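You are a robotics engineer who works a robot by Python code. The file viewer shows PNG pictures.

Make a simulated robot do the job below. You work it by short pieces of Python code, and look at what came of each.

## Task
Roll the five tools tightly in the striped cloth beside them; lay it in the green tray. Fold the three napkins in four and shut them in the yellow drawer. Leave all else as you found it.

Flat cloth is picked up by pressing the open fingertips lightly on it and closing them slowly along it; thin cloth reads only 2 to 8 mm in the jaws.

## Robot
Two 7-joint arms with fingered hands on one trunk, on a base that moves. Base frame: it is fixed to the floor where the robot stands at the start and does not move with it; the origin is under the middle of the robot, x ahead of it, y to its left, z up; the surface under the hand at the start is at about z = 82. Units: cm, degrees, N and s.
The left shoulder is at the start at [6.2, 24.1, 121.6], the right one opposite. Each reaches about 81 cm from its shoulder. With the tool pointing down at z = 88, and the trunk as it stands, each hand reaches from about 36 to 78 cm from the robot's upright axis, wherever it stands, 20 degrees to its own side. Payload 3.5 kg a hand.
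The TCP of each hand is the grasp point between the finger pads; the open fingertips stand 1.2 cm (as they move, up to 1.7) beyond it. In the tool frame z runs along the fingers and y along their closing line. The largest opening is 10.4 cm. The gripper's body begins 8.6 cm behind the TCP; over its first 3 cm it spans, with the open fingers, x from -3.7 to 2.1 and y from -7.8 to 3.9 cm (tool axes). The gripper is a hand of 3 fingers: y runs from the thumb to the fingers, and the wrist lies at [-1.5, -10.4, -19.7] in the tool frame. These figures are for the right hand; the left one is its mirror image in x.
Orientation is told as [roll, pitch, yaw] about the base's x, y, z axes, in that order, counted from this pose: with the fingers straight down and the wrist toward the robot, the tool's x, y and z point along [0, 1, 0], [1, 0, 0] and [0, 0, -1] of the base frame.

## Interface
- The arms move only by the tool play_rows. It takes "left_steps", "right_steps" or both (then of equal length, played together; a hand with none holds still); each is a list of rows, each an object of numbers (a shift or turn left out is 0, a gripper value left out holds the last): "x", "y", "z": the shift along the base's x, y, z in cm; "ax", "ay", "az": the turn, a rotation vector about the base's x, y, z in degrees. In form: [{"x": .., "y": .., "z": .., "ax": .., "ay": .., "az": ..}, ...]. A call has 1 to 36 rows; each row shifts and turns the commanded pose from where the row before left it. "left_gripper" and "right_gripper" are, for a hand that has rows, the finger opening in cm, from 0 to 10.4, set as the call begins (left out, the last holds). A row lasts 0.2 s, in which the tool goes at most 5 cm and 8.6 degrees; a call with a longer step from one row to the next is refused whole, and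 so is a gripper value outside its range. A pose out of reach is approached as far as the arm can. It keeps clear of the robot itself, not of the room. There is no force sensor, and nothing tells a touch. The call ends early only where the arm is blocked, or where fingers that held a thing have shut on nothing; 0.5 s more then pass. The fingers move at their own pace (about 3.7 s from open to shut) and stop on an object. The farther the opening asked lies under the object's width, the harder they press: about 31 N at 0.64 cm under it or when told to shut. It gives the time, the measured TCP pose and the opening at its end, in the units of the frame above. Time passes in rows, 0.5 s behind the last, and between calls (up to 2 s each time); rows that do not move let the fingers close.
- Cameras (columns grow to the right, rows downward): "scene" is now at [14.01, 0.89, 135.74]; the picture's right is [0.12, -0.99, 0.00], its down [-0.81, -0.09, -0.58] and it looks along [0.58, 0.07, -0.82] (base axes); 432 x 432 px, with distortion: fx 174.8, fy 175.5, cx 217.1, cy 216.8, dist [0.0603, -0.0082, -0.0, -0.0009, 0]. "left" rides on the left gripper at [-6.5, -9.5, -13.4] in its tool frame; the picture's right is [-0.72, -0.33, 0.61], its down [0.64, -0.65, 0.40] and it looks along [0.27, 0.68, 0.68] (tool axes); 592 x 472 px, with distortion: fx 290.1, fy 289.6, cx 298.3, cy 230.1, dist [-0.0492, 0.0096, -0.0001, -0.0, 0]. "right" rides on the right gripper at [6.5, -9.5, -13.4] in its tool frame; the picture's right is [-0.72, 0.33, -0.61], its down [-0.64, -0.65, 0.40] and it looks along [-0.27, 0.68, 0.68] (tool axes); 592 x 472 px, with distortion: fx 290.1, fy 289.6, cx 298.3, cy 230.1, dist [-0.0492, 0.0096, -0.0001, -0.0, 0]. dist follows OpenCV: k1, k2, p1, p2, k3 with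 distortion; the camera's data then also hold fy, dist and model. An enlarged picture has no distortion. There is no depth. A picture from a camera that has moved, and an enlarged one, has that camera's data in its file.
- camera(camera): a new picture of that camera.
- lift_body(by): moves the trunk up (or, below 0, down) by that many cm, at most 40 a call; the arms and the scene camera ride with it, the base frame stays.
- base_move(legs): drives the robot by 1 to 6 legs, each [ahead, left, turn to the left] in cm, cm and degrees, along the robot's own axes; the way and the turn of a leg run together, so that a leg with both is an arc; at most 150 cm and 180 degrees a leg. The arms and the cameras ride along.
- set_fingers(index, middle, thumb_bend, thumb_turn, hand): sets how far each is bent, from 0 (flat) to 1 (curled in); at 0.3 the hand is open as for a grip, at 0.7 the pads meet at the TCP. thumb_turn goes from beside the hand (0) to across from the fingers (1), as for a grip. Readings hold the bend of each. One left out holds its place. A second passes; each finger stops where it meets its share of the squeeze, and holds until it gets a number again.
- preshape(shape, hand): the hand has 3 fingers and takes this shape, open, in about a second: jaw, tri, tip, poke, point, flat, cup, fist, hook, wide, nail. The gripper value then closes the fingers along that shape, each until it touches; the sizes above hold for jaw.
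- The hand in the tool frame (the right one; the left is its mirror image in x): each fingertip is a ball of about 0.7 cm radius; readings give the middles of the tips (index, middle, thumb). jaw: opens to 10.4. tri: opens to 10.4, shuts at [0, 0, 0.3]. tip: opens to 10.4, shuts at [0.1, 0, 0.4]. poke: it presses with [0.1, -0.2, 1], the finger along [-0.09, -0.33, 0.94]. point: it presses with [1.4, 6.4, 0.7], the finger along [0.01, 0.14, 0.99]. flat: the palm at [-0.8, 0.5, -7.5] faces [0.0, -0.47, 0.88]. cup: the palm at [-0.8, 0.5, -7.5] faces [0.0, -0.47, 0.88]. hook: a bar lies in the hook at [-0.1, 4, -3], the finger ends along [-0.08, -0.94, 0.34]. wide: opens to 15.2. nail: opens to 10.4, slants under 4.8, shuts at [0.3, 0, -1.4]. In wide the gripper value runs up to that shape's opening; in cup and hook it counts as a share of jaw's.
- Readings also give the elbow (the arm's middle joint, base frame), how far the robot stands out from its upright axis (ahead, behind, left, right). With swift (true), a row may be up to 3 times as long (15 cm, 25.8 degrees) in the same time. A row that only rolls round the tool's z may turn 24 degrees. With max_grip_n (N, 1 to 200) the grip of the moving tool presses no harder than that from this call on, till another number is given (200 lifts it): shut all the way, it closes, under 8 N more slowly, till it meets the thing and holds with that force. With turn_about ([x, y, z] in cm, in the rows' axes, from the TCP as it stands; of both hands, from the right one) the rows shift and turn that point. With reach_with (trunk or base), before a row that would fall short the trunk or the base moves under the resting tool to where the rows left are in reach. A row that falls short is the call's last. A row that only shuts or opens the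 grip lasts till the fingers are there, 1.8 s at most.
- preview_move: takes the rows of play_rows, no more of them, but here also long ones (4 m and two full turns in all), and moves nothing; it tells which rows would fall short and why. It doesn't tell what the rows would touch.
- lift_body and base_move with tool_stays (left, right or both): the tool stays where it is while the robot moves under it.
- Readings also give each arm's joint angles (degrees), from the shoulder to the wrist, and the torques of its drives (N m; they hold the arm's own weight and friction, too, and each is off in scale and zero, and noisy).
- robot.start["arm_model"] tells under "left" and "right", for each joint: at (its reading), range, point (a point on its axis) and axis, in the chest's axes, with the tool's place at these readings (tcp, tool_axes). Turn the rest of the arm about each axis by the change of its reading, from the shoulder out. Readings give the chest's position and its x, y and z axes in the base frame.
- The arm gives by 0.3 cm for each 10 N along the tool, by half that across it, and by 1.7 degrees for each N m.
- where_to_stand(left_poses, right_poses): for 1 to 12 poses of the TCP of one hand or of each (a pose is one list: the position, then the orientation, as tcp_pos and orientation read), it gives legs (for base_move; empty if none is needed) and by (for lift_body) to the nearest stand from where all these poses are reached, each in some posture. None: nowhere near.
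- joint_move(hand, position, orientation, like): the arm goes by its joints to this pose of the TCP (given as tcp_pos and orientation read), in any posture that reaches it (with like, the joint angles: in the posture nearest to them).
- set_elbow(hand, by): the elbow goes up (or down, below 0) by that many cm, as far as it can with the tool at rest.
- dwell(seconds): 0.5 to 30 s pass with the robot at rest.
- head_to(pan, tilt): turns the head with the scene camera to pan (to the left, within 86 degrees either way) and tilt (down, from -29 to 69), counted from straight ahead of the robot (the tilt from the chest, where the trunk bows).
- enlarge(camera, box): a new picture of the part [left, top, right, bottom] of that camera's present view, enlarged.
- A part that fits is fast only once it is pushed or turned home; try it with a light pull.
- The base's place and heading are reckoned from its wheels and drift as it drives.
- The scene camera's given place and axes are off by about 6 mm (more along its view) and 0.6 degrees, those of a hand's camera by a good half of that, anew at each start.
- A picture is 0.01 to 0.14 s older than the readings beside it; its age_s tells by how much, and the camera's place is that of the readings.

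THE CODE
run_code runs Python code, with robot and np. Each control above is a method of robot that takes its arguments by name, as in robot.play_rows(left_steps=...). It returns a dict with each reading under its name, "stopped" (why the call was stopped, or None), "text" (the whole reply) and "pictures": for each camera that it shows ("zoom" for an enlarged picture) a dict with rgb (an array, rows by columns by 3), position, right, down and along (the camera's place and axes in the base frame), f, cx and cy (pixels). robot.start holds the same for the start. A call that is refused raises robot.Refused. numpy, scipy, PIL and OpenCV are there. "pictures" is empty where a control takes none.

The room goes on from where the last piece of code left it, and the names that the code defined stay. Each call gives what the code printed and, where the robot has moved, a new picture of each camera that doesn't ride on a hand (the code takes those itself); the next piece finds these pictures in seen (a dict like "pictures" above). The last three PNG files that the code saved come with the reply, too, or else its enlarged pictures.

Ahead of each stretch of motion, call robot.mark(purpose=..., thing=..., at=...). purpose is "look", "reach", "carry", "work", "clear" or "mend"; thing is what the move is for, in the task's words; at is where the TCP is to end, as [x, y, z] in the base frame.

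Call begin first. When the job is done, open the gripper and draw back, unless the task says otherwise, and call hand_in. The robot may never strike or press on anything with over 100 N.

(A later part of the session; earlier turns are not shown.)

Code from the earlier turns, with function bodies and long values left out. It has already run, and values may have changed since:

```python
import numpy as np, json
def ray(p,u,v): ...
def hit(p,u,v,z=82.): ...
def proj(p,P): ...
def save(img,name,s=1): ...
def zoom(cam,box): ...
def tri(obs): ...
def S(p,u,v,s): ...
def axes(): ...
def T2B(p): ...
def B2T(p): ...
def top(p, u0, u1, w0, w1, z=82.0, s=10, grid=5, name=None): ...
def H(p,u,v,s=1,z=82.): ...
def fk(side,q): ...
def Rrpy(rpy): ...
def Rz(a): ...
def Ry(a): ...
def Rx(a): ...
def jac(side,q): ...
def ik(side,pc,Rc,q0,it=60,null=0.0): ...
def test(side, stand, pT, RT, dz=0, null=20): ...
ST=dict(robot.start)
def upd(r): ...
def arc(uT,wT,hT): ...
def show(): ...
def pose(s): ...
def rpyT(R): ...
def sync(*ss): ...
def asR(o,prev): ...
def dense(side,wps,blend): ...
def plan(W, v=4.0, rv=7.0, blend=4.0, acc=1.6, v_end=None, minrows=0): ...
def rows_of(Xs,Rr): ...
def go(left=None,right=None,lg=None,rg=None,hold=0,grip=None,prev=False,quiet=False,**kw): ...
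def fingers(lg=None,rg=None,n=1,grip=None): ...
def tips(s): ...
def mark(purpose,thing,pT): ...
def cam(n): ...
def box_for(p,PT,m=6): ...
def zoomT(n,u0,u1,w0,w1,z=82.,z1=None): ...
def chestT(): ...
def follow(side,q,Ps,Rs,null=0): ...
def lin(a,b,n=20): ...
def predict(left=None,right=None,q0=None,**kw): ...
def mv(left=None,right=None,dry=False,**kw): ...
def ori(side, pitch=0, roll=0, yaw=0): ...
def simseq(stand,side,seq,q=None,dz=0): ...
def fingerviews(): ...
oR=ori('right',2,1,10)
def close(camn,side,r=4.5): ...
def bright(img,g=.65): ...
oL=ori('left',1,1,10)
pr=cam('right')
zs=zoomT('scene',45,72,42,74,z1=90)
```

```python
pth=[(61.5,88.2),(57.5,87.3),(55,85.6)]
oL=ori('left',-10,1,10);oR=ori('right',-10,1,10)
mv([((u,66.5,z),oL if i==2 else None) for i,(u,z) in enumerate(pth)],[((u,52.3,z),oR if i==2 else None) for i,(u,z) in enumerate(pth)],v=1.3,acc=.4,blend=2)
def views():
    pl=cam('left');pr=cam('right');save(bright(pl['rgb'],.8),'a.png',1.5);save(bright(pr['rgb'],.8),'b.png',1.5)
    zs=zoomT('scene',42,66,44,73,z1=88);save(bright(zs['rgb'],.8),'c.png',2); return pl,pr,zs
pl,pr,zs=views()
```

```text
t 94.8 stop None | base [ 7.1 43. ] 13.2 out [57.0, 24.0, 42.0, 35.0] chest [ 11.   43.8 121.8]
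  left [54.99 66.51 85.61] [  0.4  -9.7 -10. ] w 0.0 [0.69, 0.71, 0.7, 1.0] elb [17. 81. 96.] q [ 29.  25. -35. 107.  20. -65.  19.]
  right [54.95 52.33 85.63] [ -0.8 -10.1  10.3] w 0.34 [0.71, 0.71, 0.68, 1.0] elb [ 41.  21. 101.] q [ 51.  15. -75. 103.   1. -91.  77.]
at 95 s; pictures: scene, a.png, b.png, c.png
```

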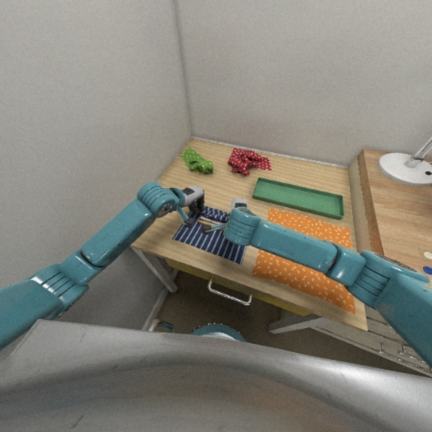

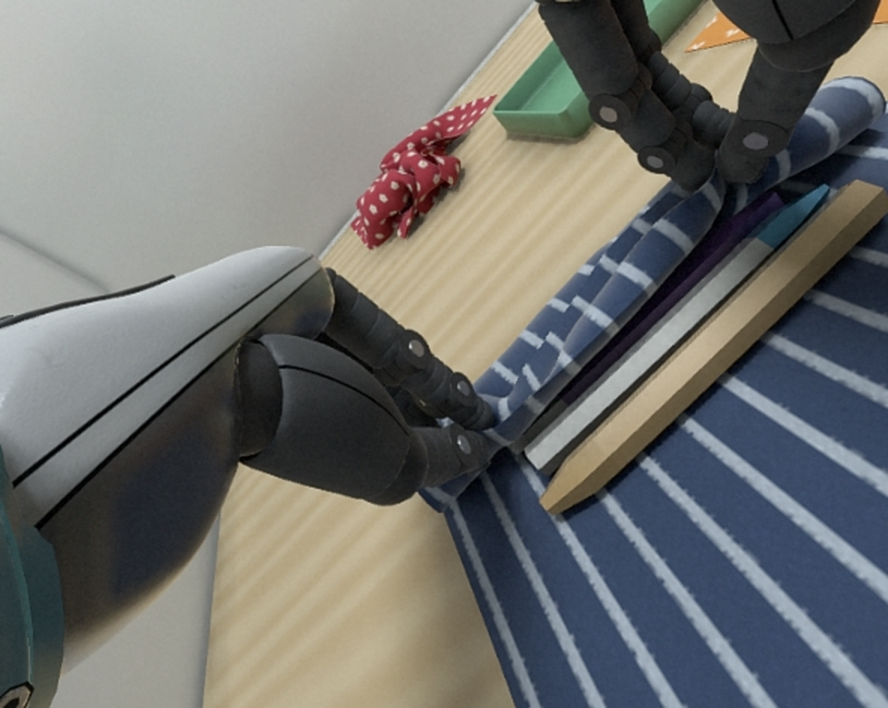

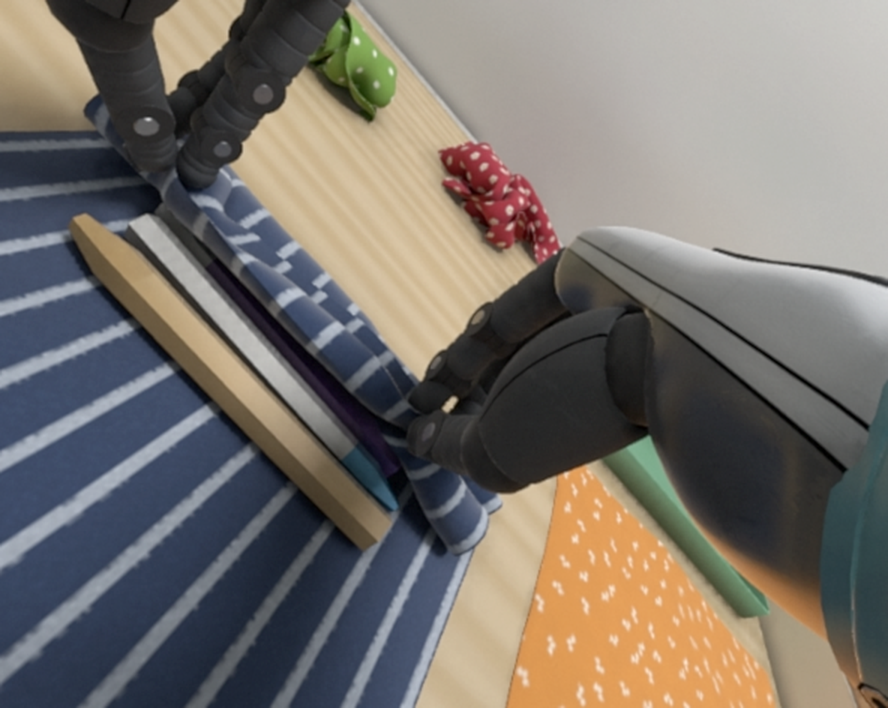

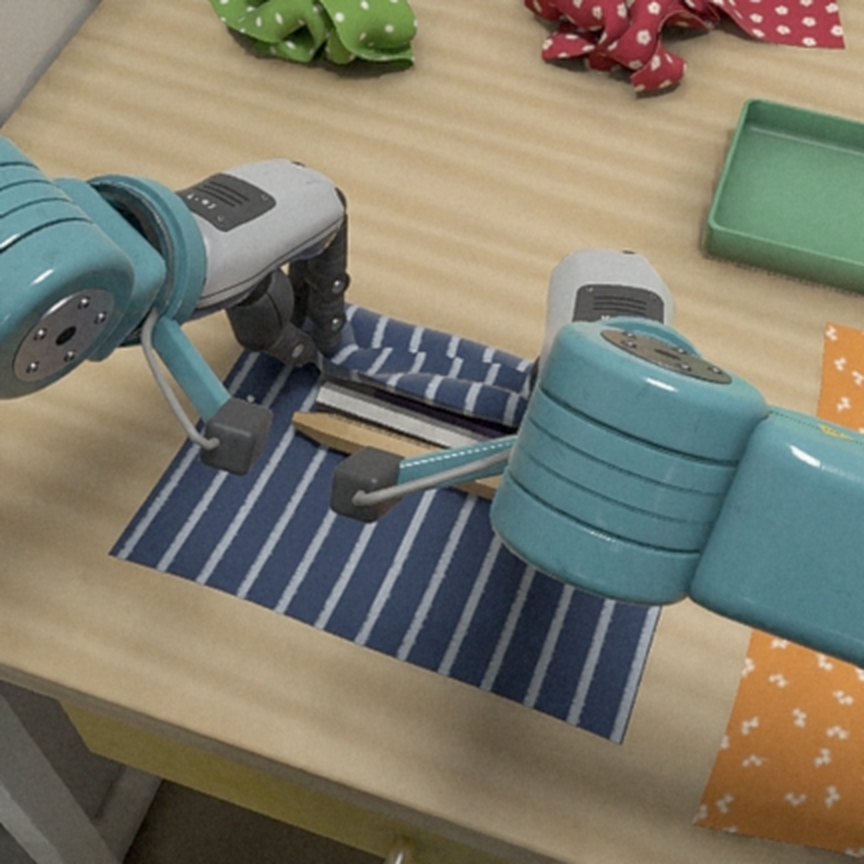

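```python
top(pl,44,64,44,74,z=83.2,s=30,grid=1,name='a.png');top(pr,44,64,44,74,z=83.2,s=30,grid=1,name='b.png')
zl=zoomT('left',52,60,52,66,z=83,z1=86);save(bright(zl['rgb']),'c.png',1.7)
```

```text
at 95 s; pictures: a.png, b.png, c.png
```

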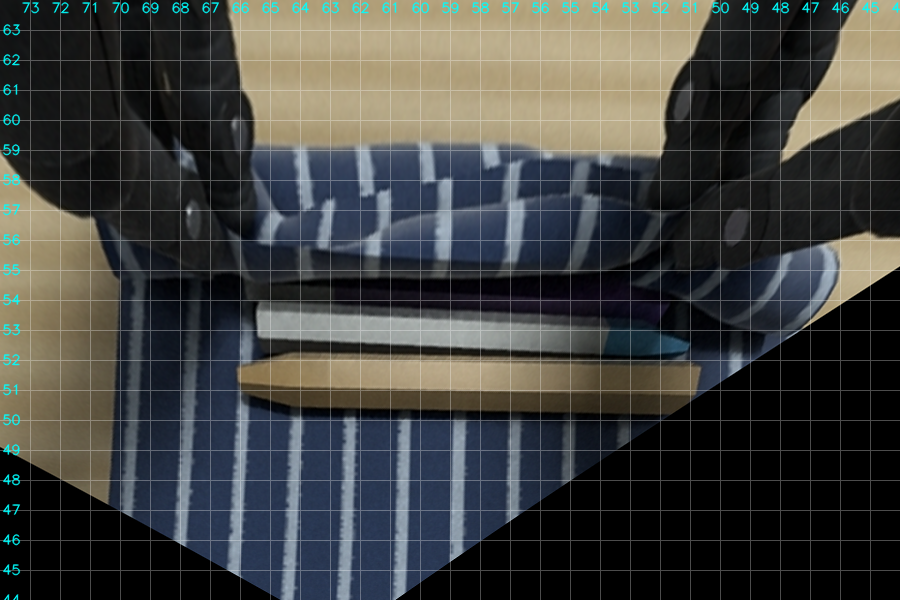

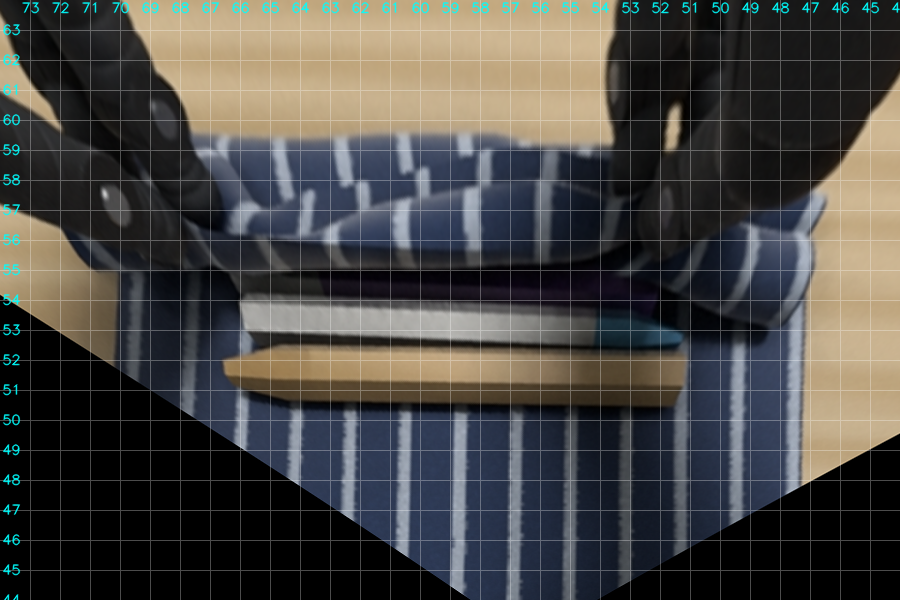

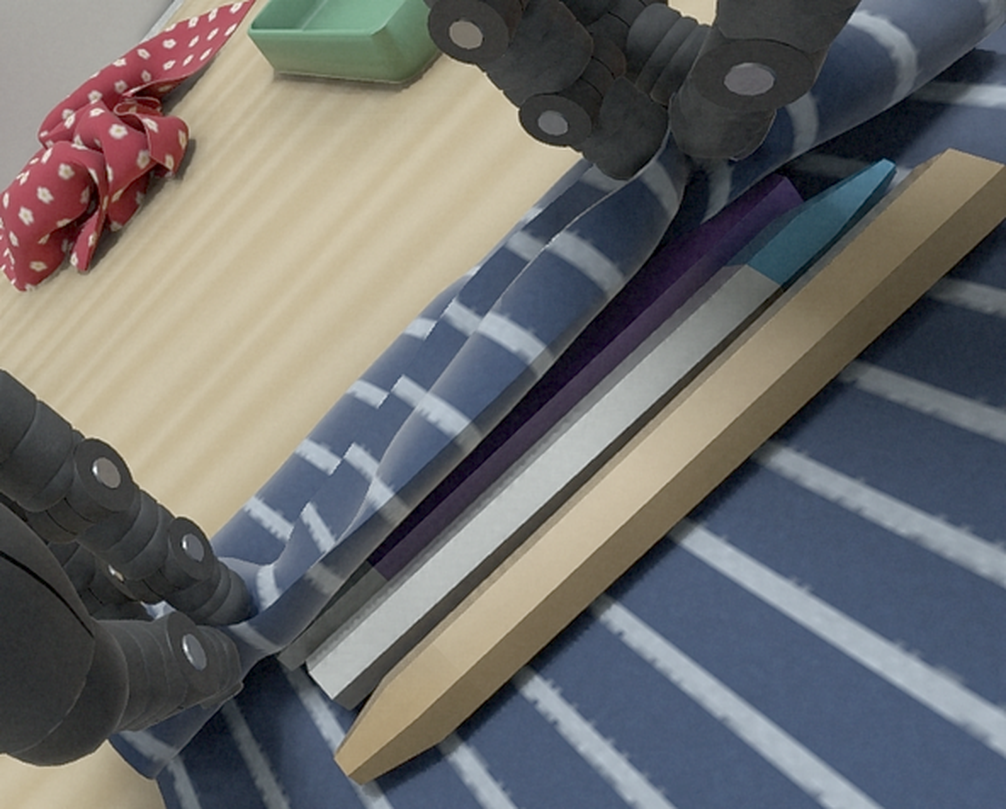

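```python
oL=ori('left',3,1,10);oR=ori('right',3,1,10)
mv([((53.6,66.5,85.55),oL)],[((53.6,52.3,85.55),oR)],lg=3,rg=3,v=.5,rv=4,acc=.3,quiet=True)
mv([((50,66.3,85.45),oL)],[((50,52.5,85.45),oR)],v=.9,acc=.4)
print(tips('left').round(2),tips('right').round(2))
pl,pr,zs=views()
```

```text
t 97.8 stop None | base [ 7.1 43. ] 13.2 out [54.0, 24.0, 43.0, 34.0] chest [ 11.   43.9 121.8]
  left [49.98 66.3  85.47] [-1.8  2.7 -9.9] w 2.99 [0.59, 0.59, 0.59, 1.0] elb [17. 82. 97.] q [ 30.  26. -35. 112.  27. -80.  20.]
  right [49.97 52.51 85.49] [ 1.3  2.9 10.1] w 3.04 [0.58, 0.58, 0.58, 1.0] elb [ 40.  22. 100.] q [ 50.  14. -71. 107.  13. -97.  76.]
[[52.01 65.28 84.93]
 [52.32 66.99 84.94]
 [47.76 66.65 85.27]] [[51.96 53.51 85.01]
 [52.25 51.84 84.99]
 [47.66 52.07 85.28]]
at 98 s; pictures: scene, a.png, b.png, c.png
```

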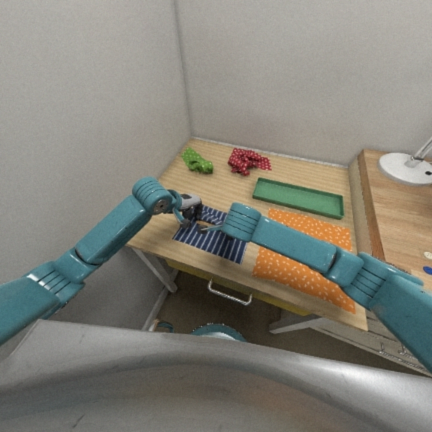

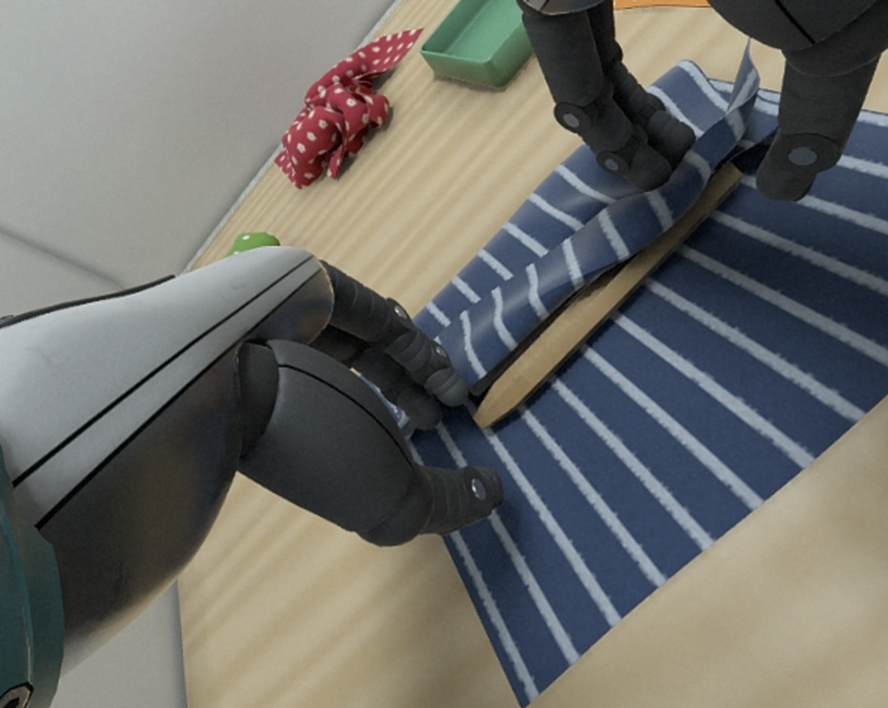

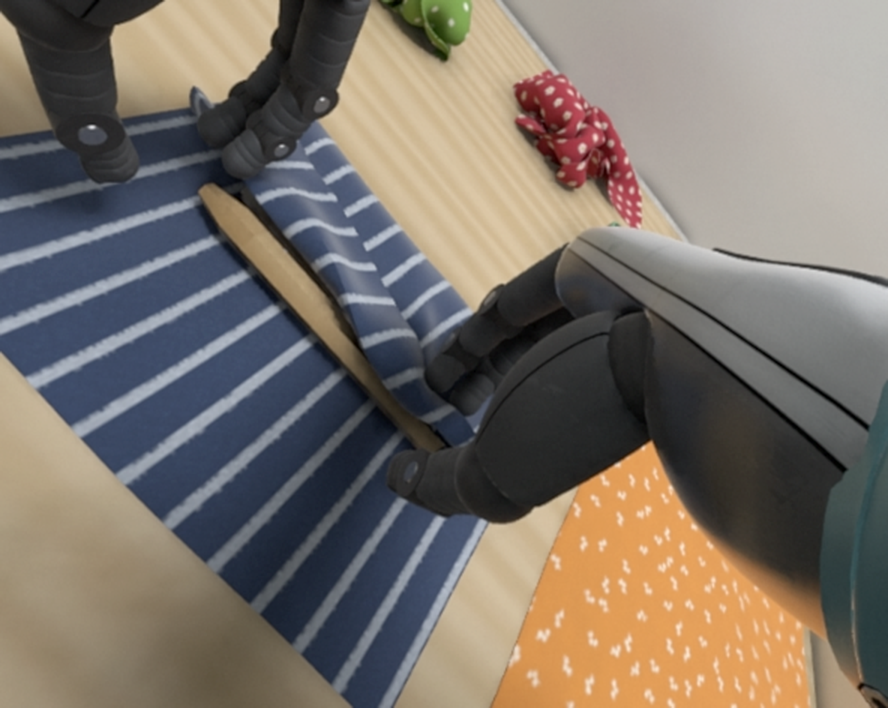

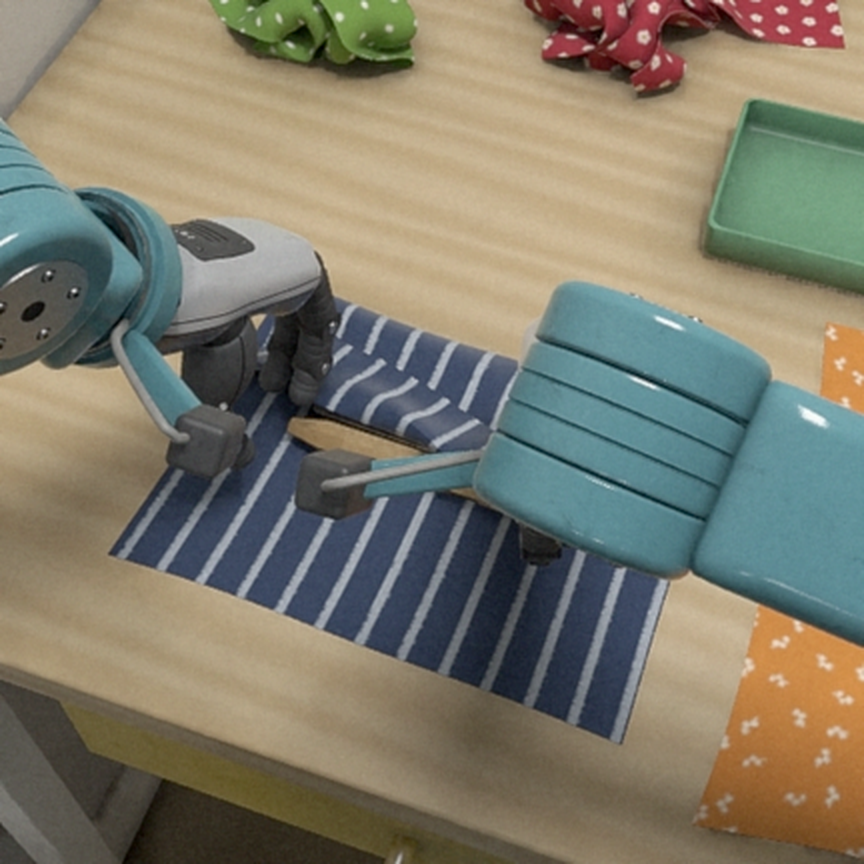

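```python
oL=ori('left',3,8,10)
mv([((51,66,87.5),oL),((54.3,64,87.3),oL)],[((48.5,52.8,85.45),oR),((46.8,53,85.1),oR)],v=1.3,acc=.4)
pl,pr,zs=views()
```

```text
t 99.8 stop None | base [ 7.1 43. ] 13.2 out [58.0, 24.0, 40.0, 34.0] chest [ 11.   43.9 121.8]
  left [54.3  64.02 87.31] [ -8.5   2.8 -10. ] w 2.99 [0.59, 0.59, 0.59, 1.0] elb [21. 80. 98.] q [ 37.  20. -34. 102.  33. -79.  19.]
  right [46.82 52.96 85.14] [ 1.3  2.9 10.1] w 3.04 [0.58, 0.58, 0.58, 1.0] elb [39. 22. 99.] q [  47.   12.  -73.  110.   10. -101.   78.]
at 100 s; pictures: scene, a.png, b.png, c.png
```

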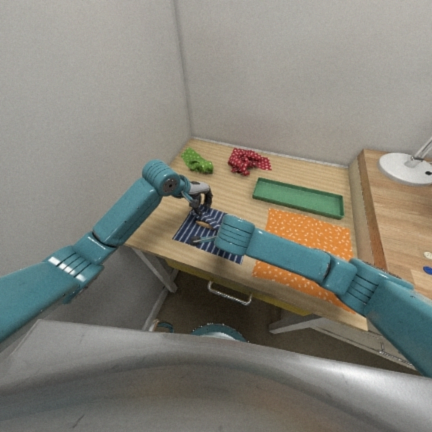

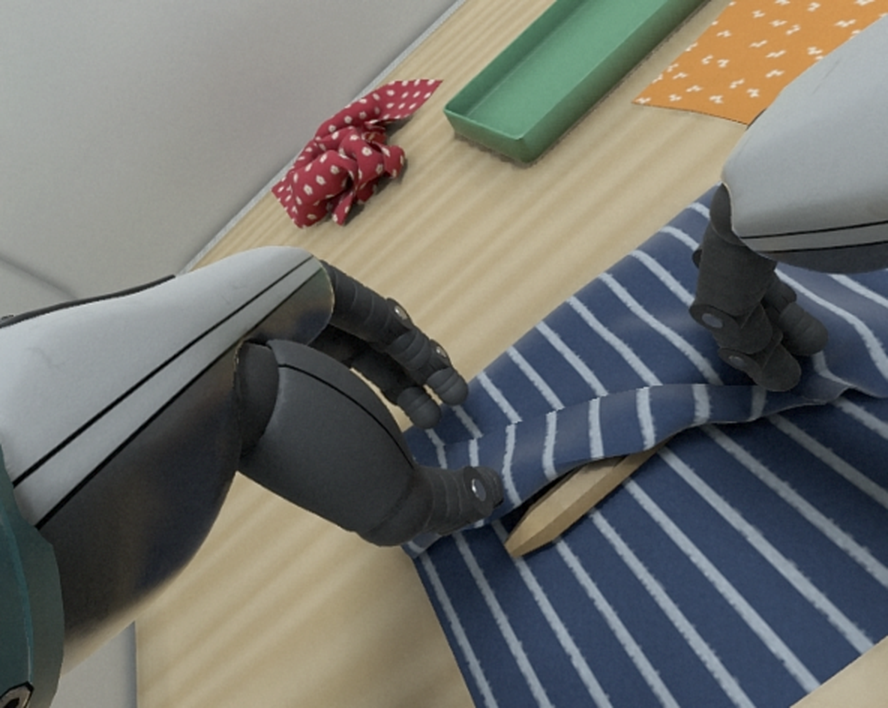

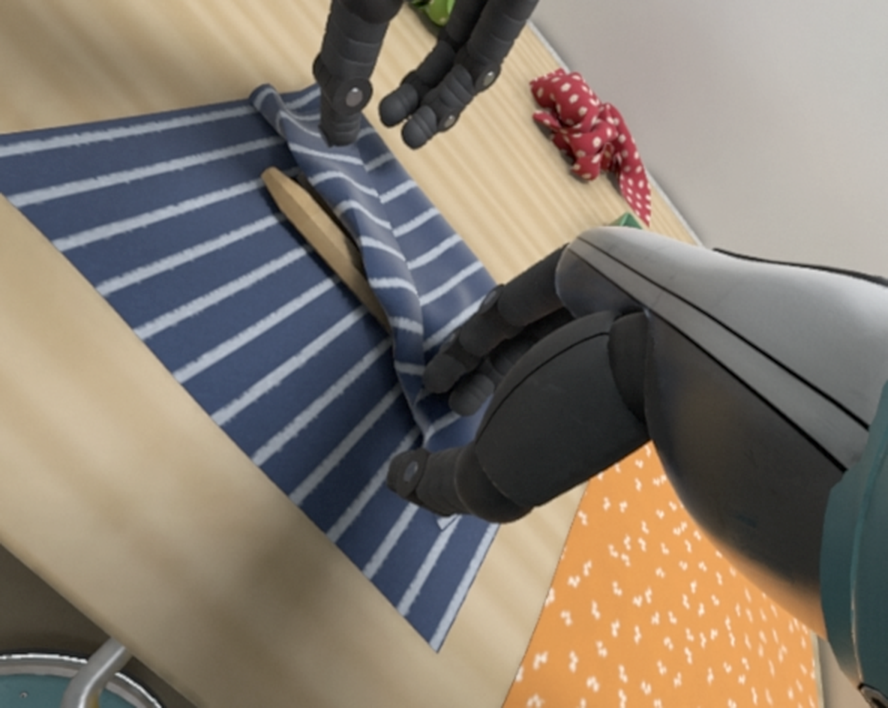

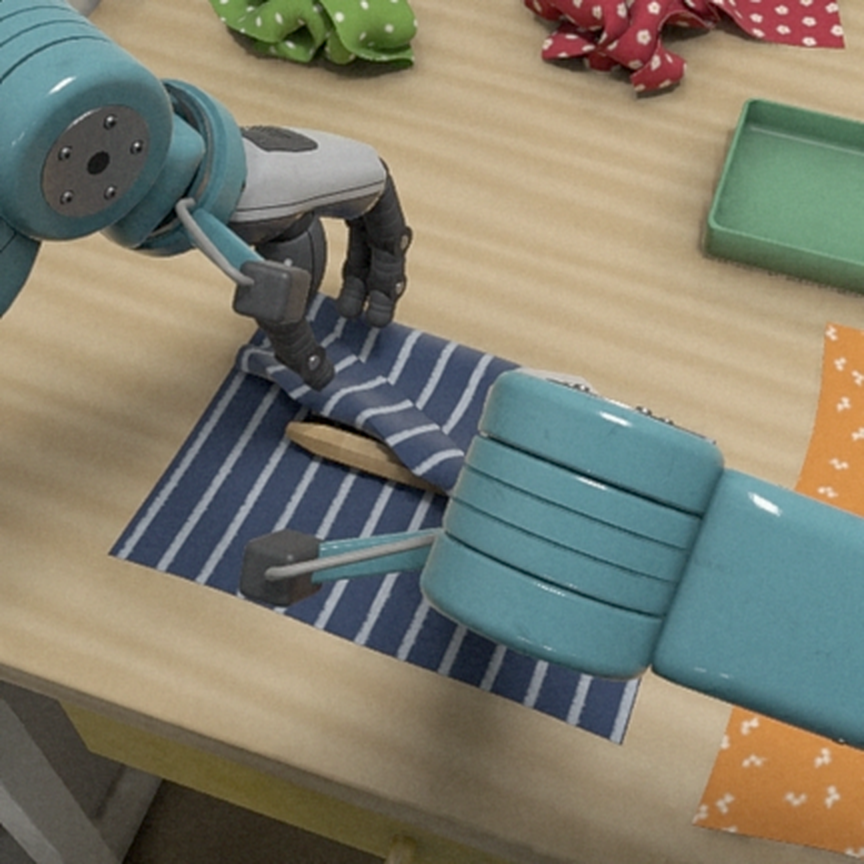

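```python
top(pl,42,64,44,74,z=84.3,s=30,grid=1,name='a.png');top(pr,42,64,44,74,z=84.3,s=30,grid=1,name='b.png')
```

```text
at 100 s; pictures: a.png, b.png
```

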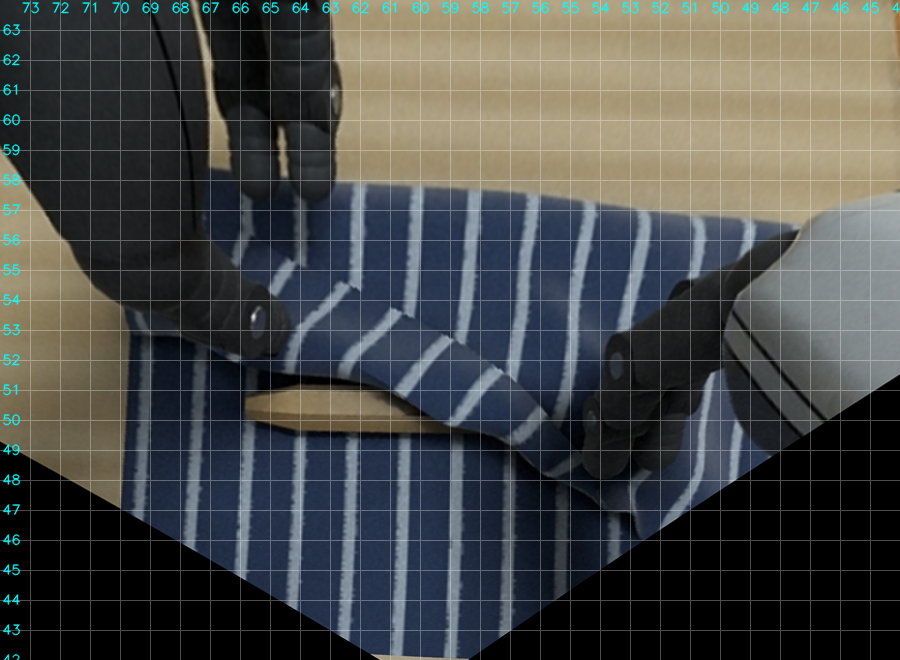

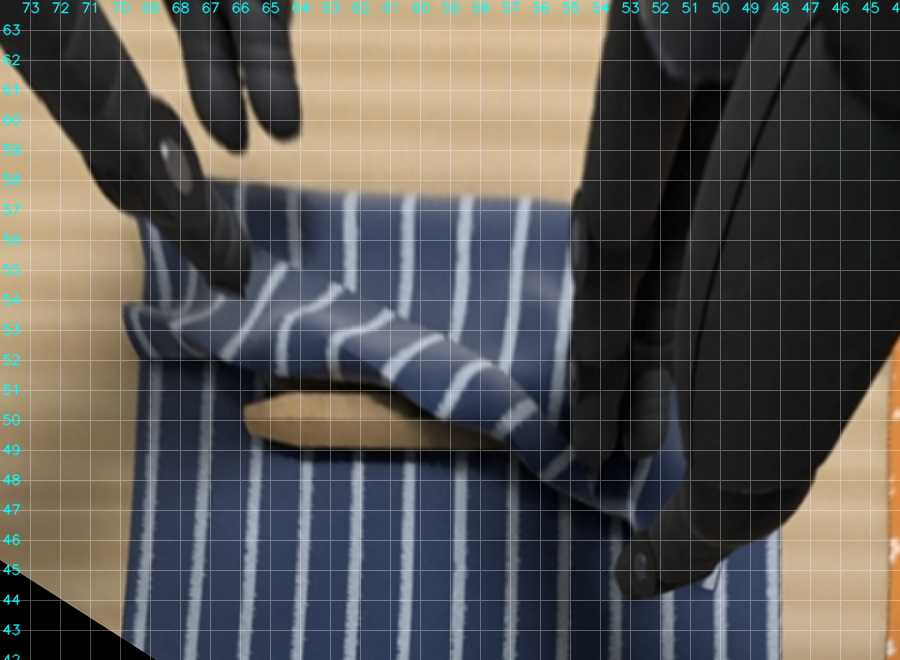

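```python
oL=ori('left',15,8,14)
def tcp_for(side,R,local,P): return np.array(P,float)-R@np.array(local,float)
fl=np.mean(ST['left_fingertips'][:2],0)
mv([(tcp_for('left',oL,fl,(56.2,63.6,85.0)),oL),(tcp_for('left',oL,fl,(51,63.8,85.0)),oL),(tcp_for('left',oL,fl,(48,64,84.5)),oL)],v=1.1,acc=.4,blend=.8)
pl,pr,zs=views()
```

```text
t 102.5 stop None | base [ 7.1 43. ] 13.2 out [50.0, 24.0, 43.0, 34.0] chest [ 11.   43.9 121.8]
  left [46.02 64.41 85.49] [-11.7  14.4 -14.3] w 2.99 [0.59, 0.59, 0.59, 1.0] elb [18. 82. 97.] q [ 31.  25. -33. 110.  41. -90.  20.]
  right [46.83 52.97 85.15] [ 1.3  2.9 10.1] w 3.04 [0.58, 0.58, 0.58, 1.0] elb [39. 22. 99.] q [  47.   12.  -73.  110.   10. -101.   78.]
at 103 s; pictures: scene, a.png, b.png, c.png
```

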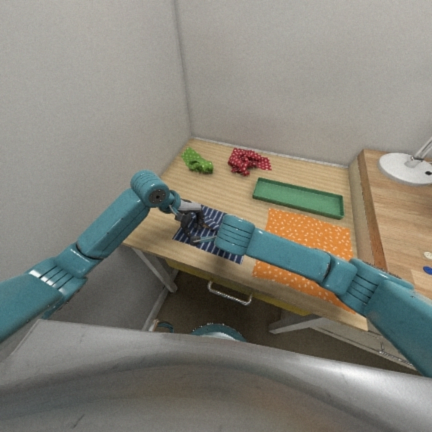

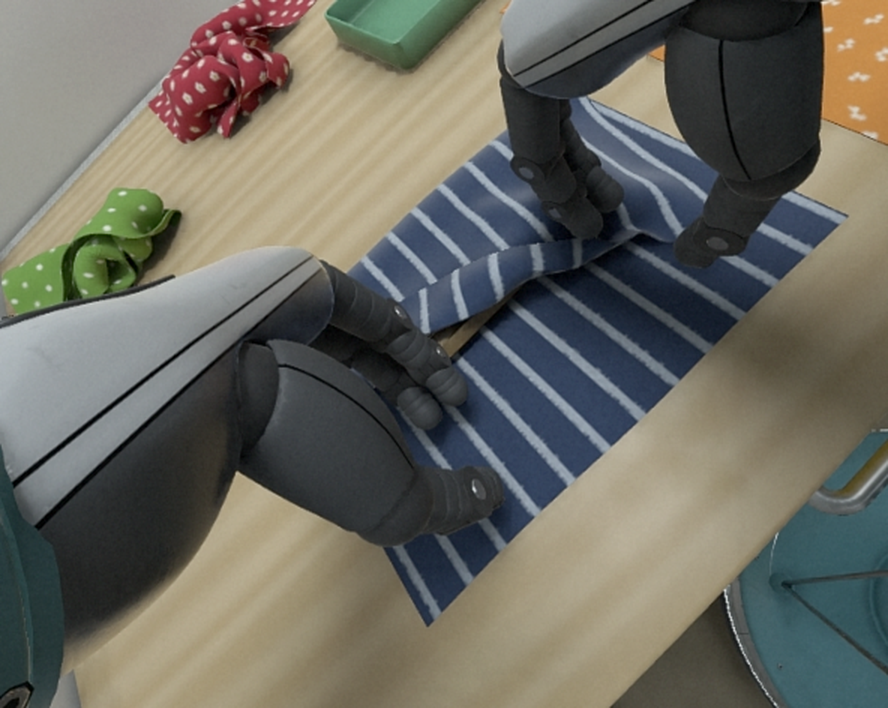

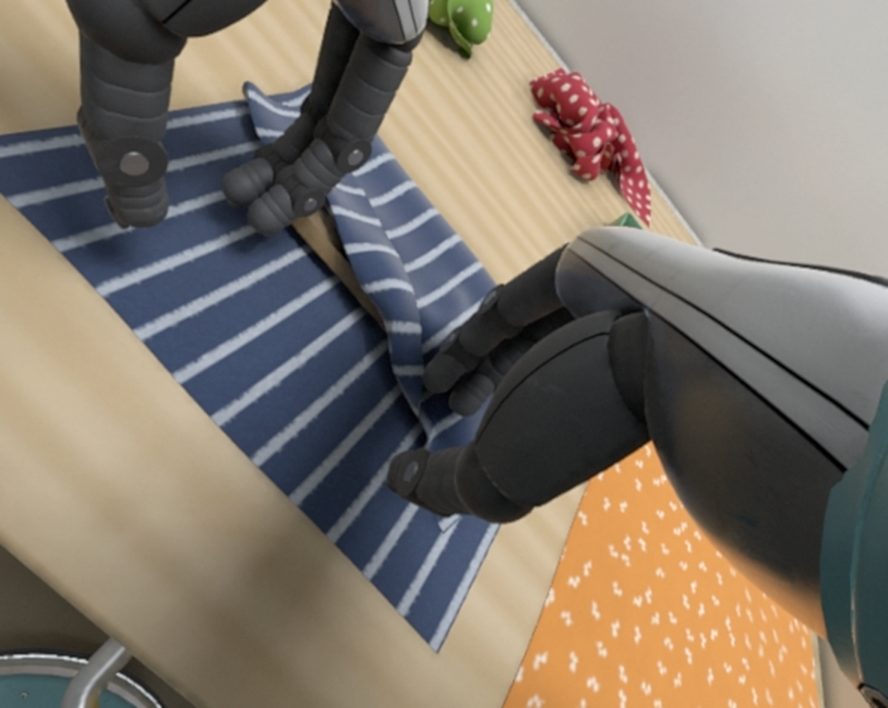

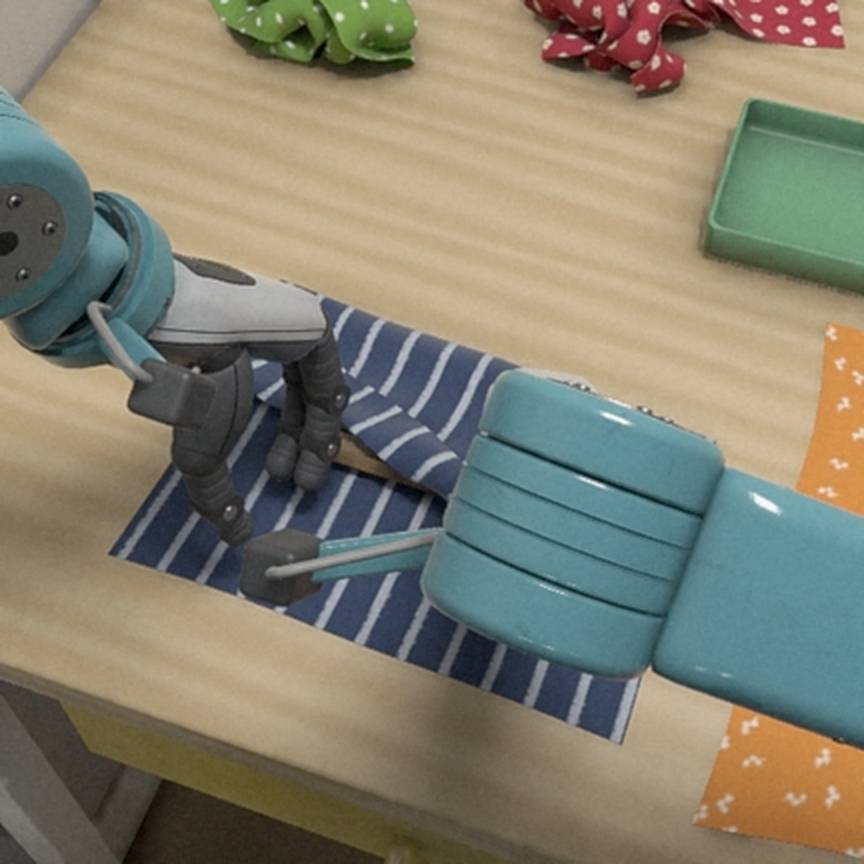

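```python
mark('mend','edge of the striped cloth',(48,69,85))
oL=ori('left',12,4,10);oR=ori('right',0,10,10)
fl=np.mean(ST['left_fingertips'][:2],0)
L=[(tcp_for('left',oL,fl,(49.5,63.5,88.3)),oL),(tcp_for('left',oL,fl,(52.2,55,88)),oL),(tcp_for('left',oL,fl,(52,54.6,85.0)),oL)]
R=[((47.5,50,89),oR),((52,43,90),oR),((53,42.5,90),oR)]
mv(L,R,v=2.2,acc=.7,blend=1.5)
pl,pr,zs=views()
```

```text
t 105.0 stop None | base [ 7.1 43. ] 13.2 out [52.0, 24.0, 35.0, 48.0] chest [ 11.   43.9 121.8]
  left [49.97 54.81 85.87] [ -6.2  12.  -10.1] w 2.99 [0.59, 0.59, 0.59, 1.0] elb [24. 76. 98.] q [ 41.  13. -48. 103.  27. -90.  34.]
  right [53.   42.54 90.02] [ 9.9 -0.1 10. ] w 3.04 [0.58, 0.58, 0.58, 1.0] elb [ 39.   9. 103.] q [ 46.  37. -59. 126.  21. -88.  74.]
at 105 s; pictures: scene, a.png, b.png, c.png
```

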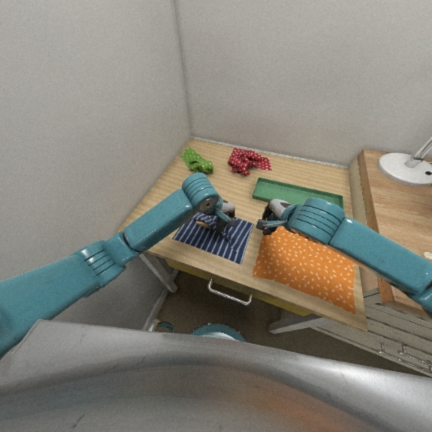

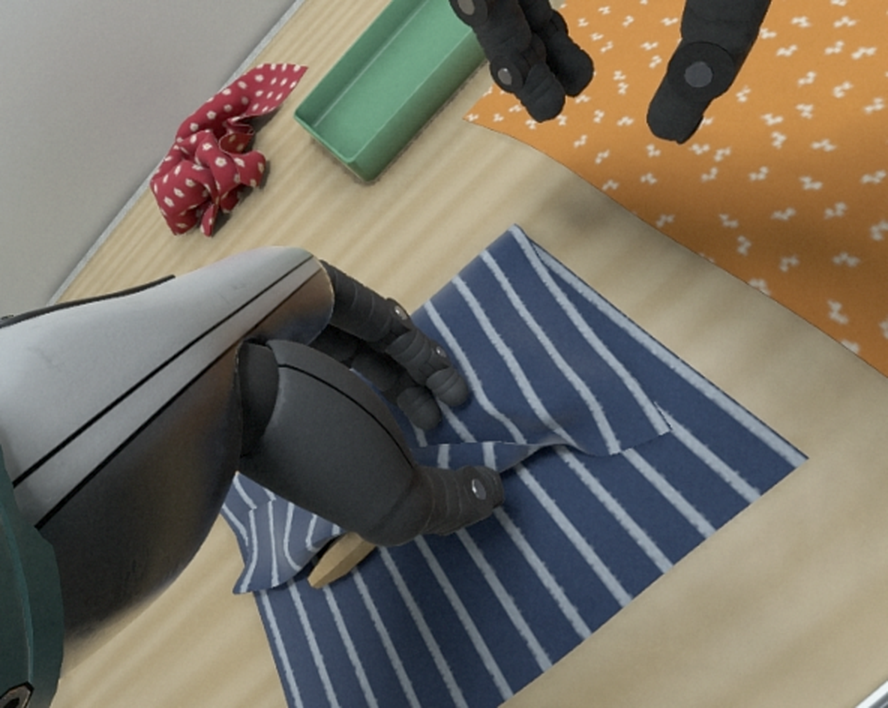

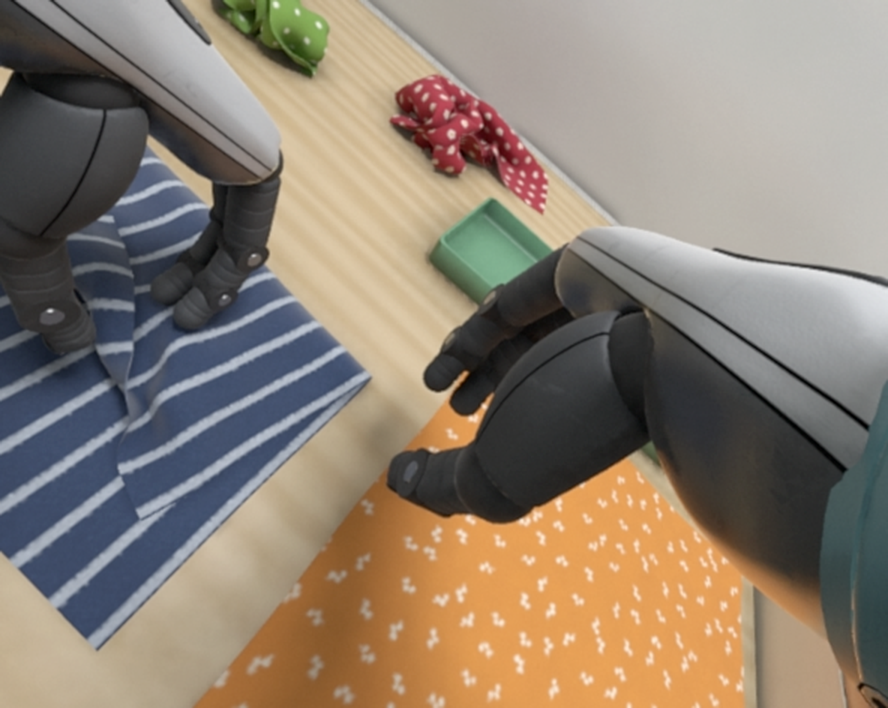

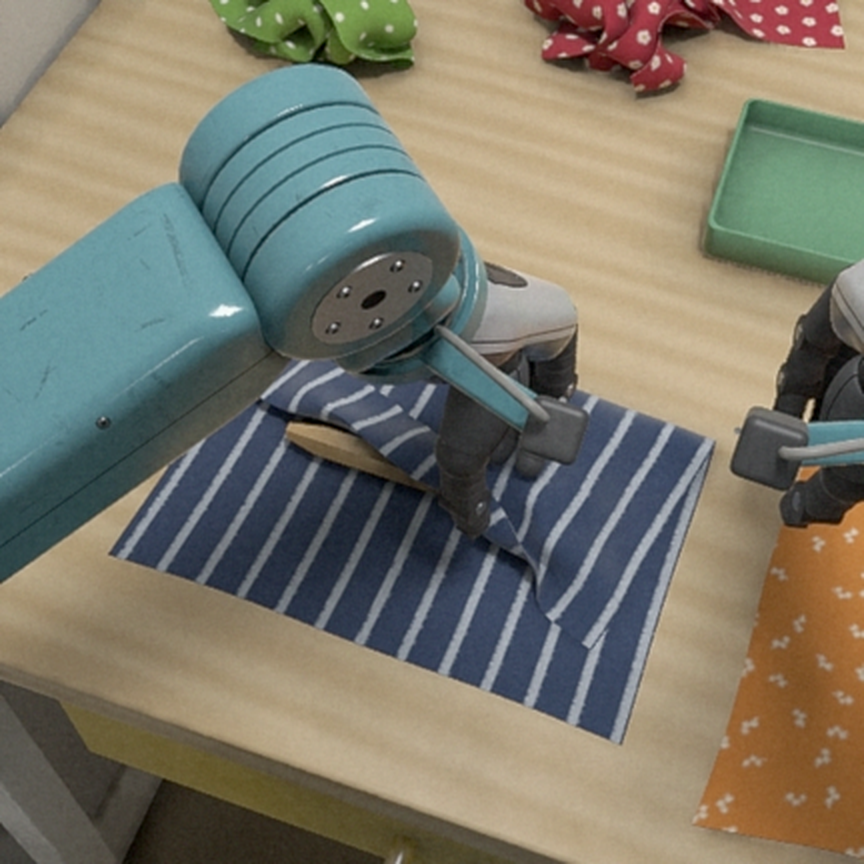

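```python
F=lambda P:(tcp_for('left',oL,fl,P),oL)
mv([F((50.0,55,84.8)),F((49.8,58,84.75)),F((50.2,61,84.8))],v=1.1,acc=.5,blend=1)
pl,pr,zs=views()
```

```text
t 107.4 stop None | base [ 7.1 43. ] 13.2 out [51.0, 24.0, 41.0, 48.0] chest [ 11.   43.9 121.8]
  left [48.12 61.25 85.71] [ -6.3  11.9 -10.2] w 2.99 [0.59, 0.59, 0.59, 1.0] elb [21. 81. 98.] q [ 37.  23. -43. 109.  32. -89.  30.]
  right [52.99 42.54 90.02] [ 9.9 -0.1 10. ] w 3.04 [0.58, 0.58, 0.58, 1.0] elb [ 39.   9. 103.] q [ 46.  37. -59. 126.  21. -88.  74.]
at 108 s; pictures: scene, a.png, b.png, c.png
```

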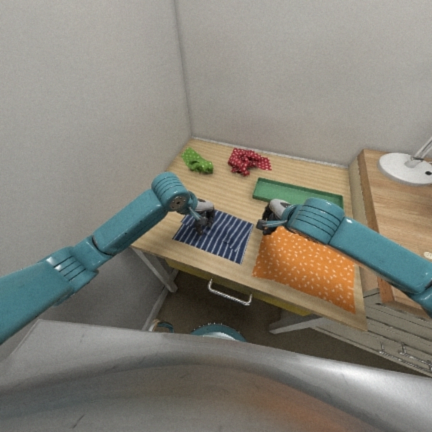

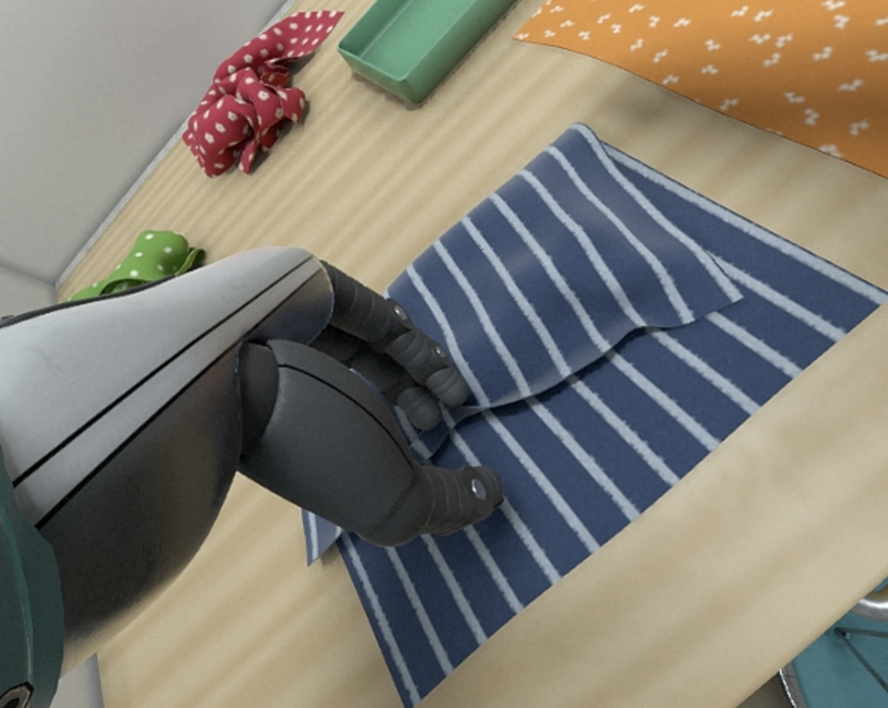

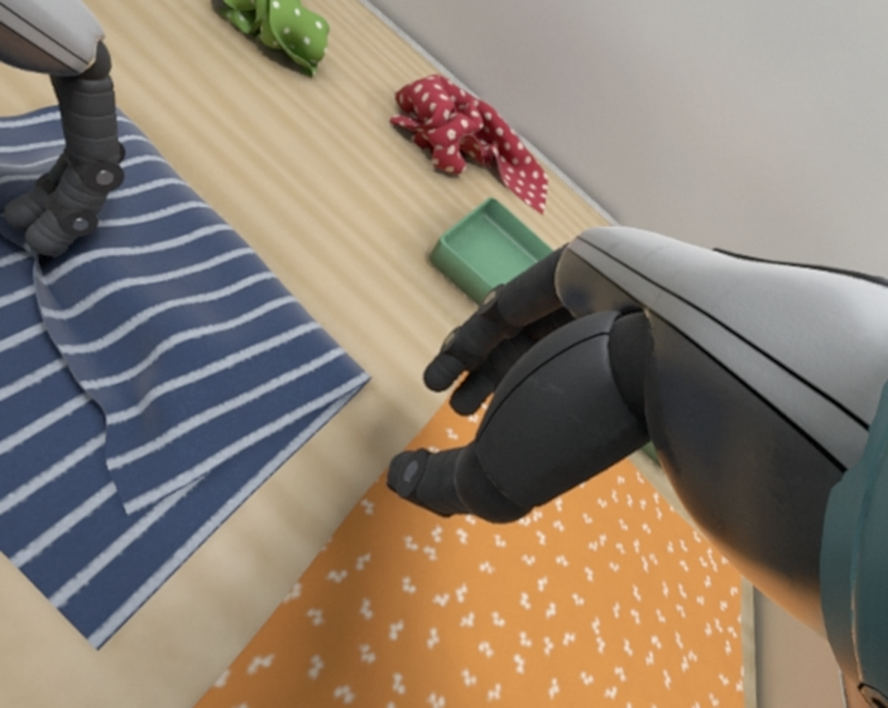

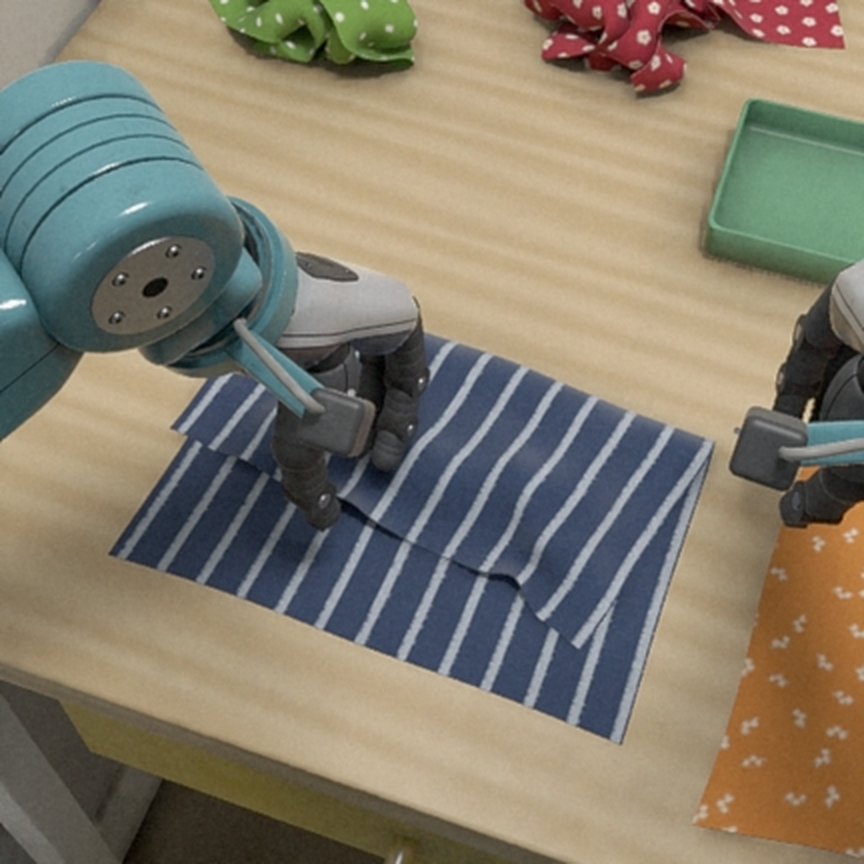

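```python
top(zs,38,64,42,76,z=82.4,s=28,grid=1,name='a.png');top(pl,38,64,42,76,z=82.4,s=28,grid=1,name='b.png');top(pr,38,64,42,76,z=82.4,s=28,grid=1,name='c.png')
```

```text
at 108 s; pictures: a.png, b.png, c.png
```

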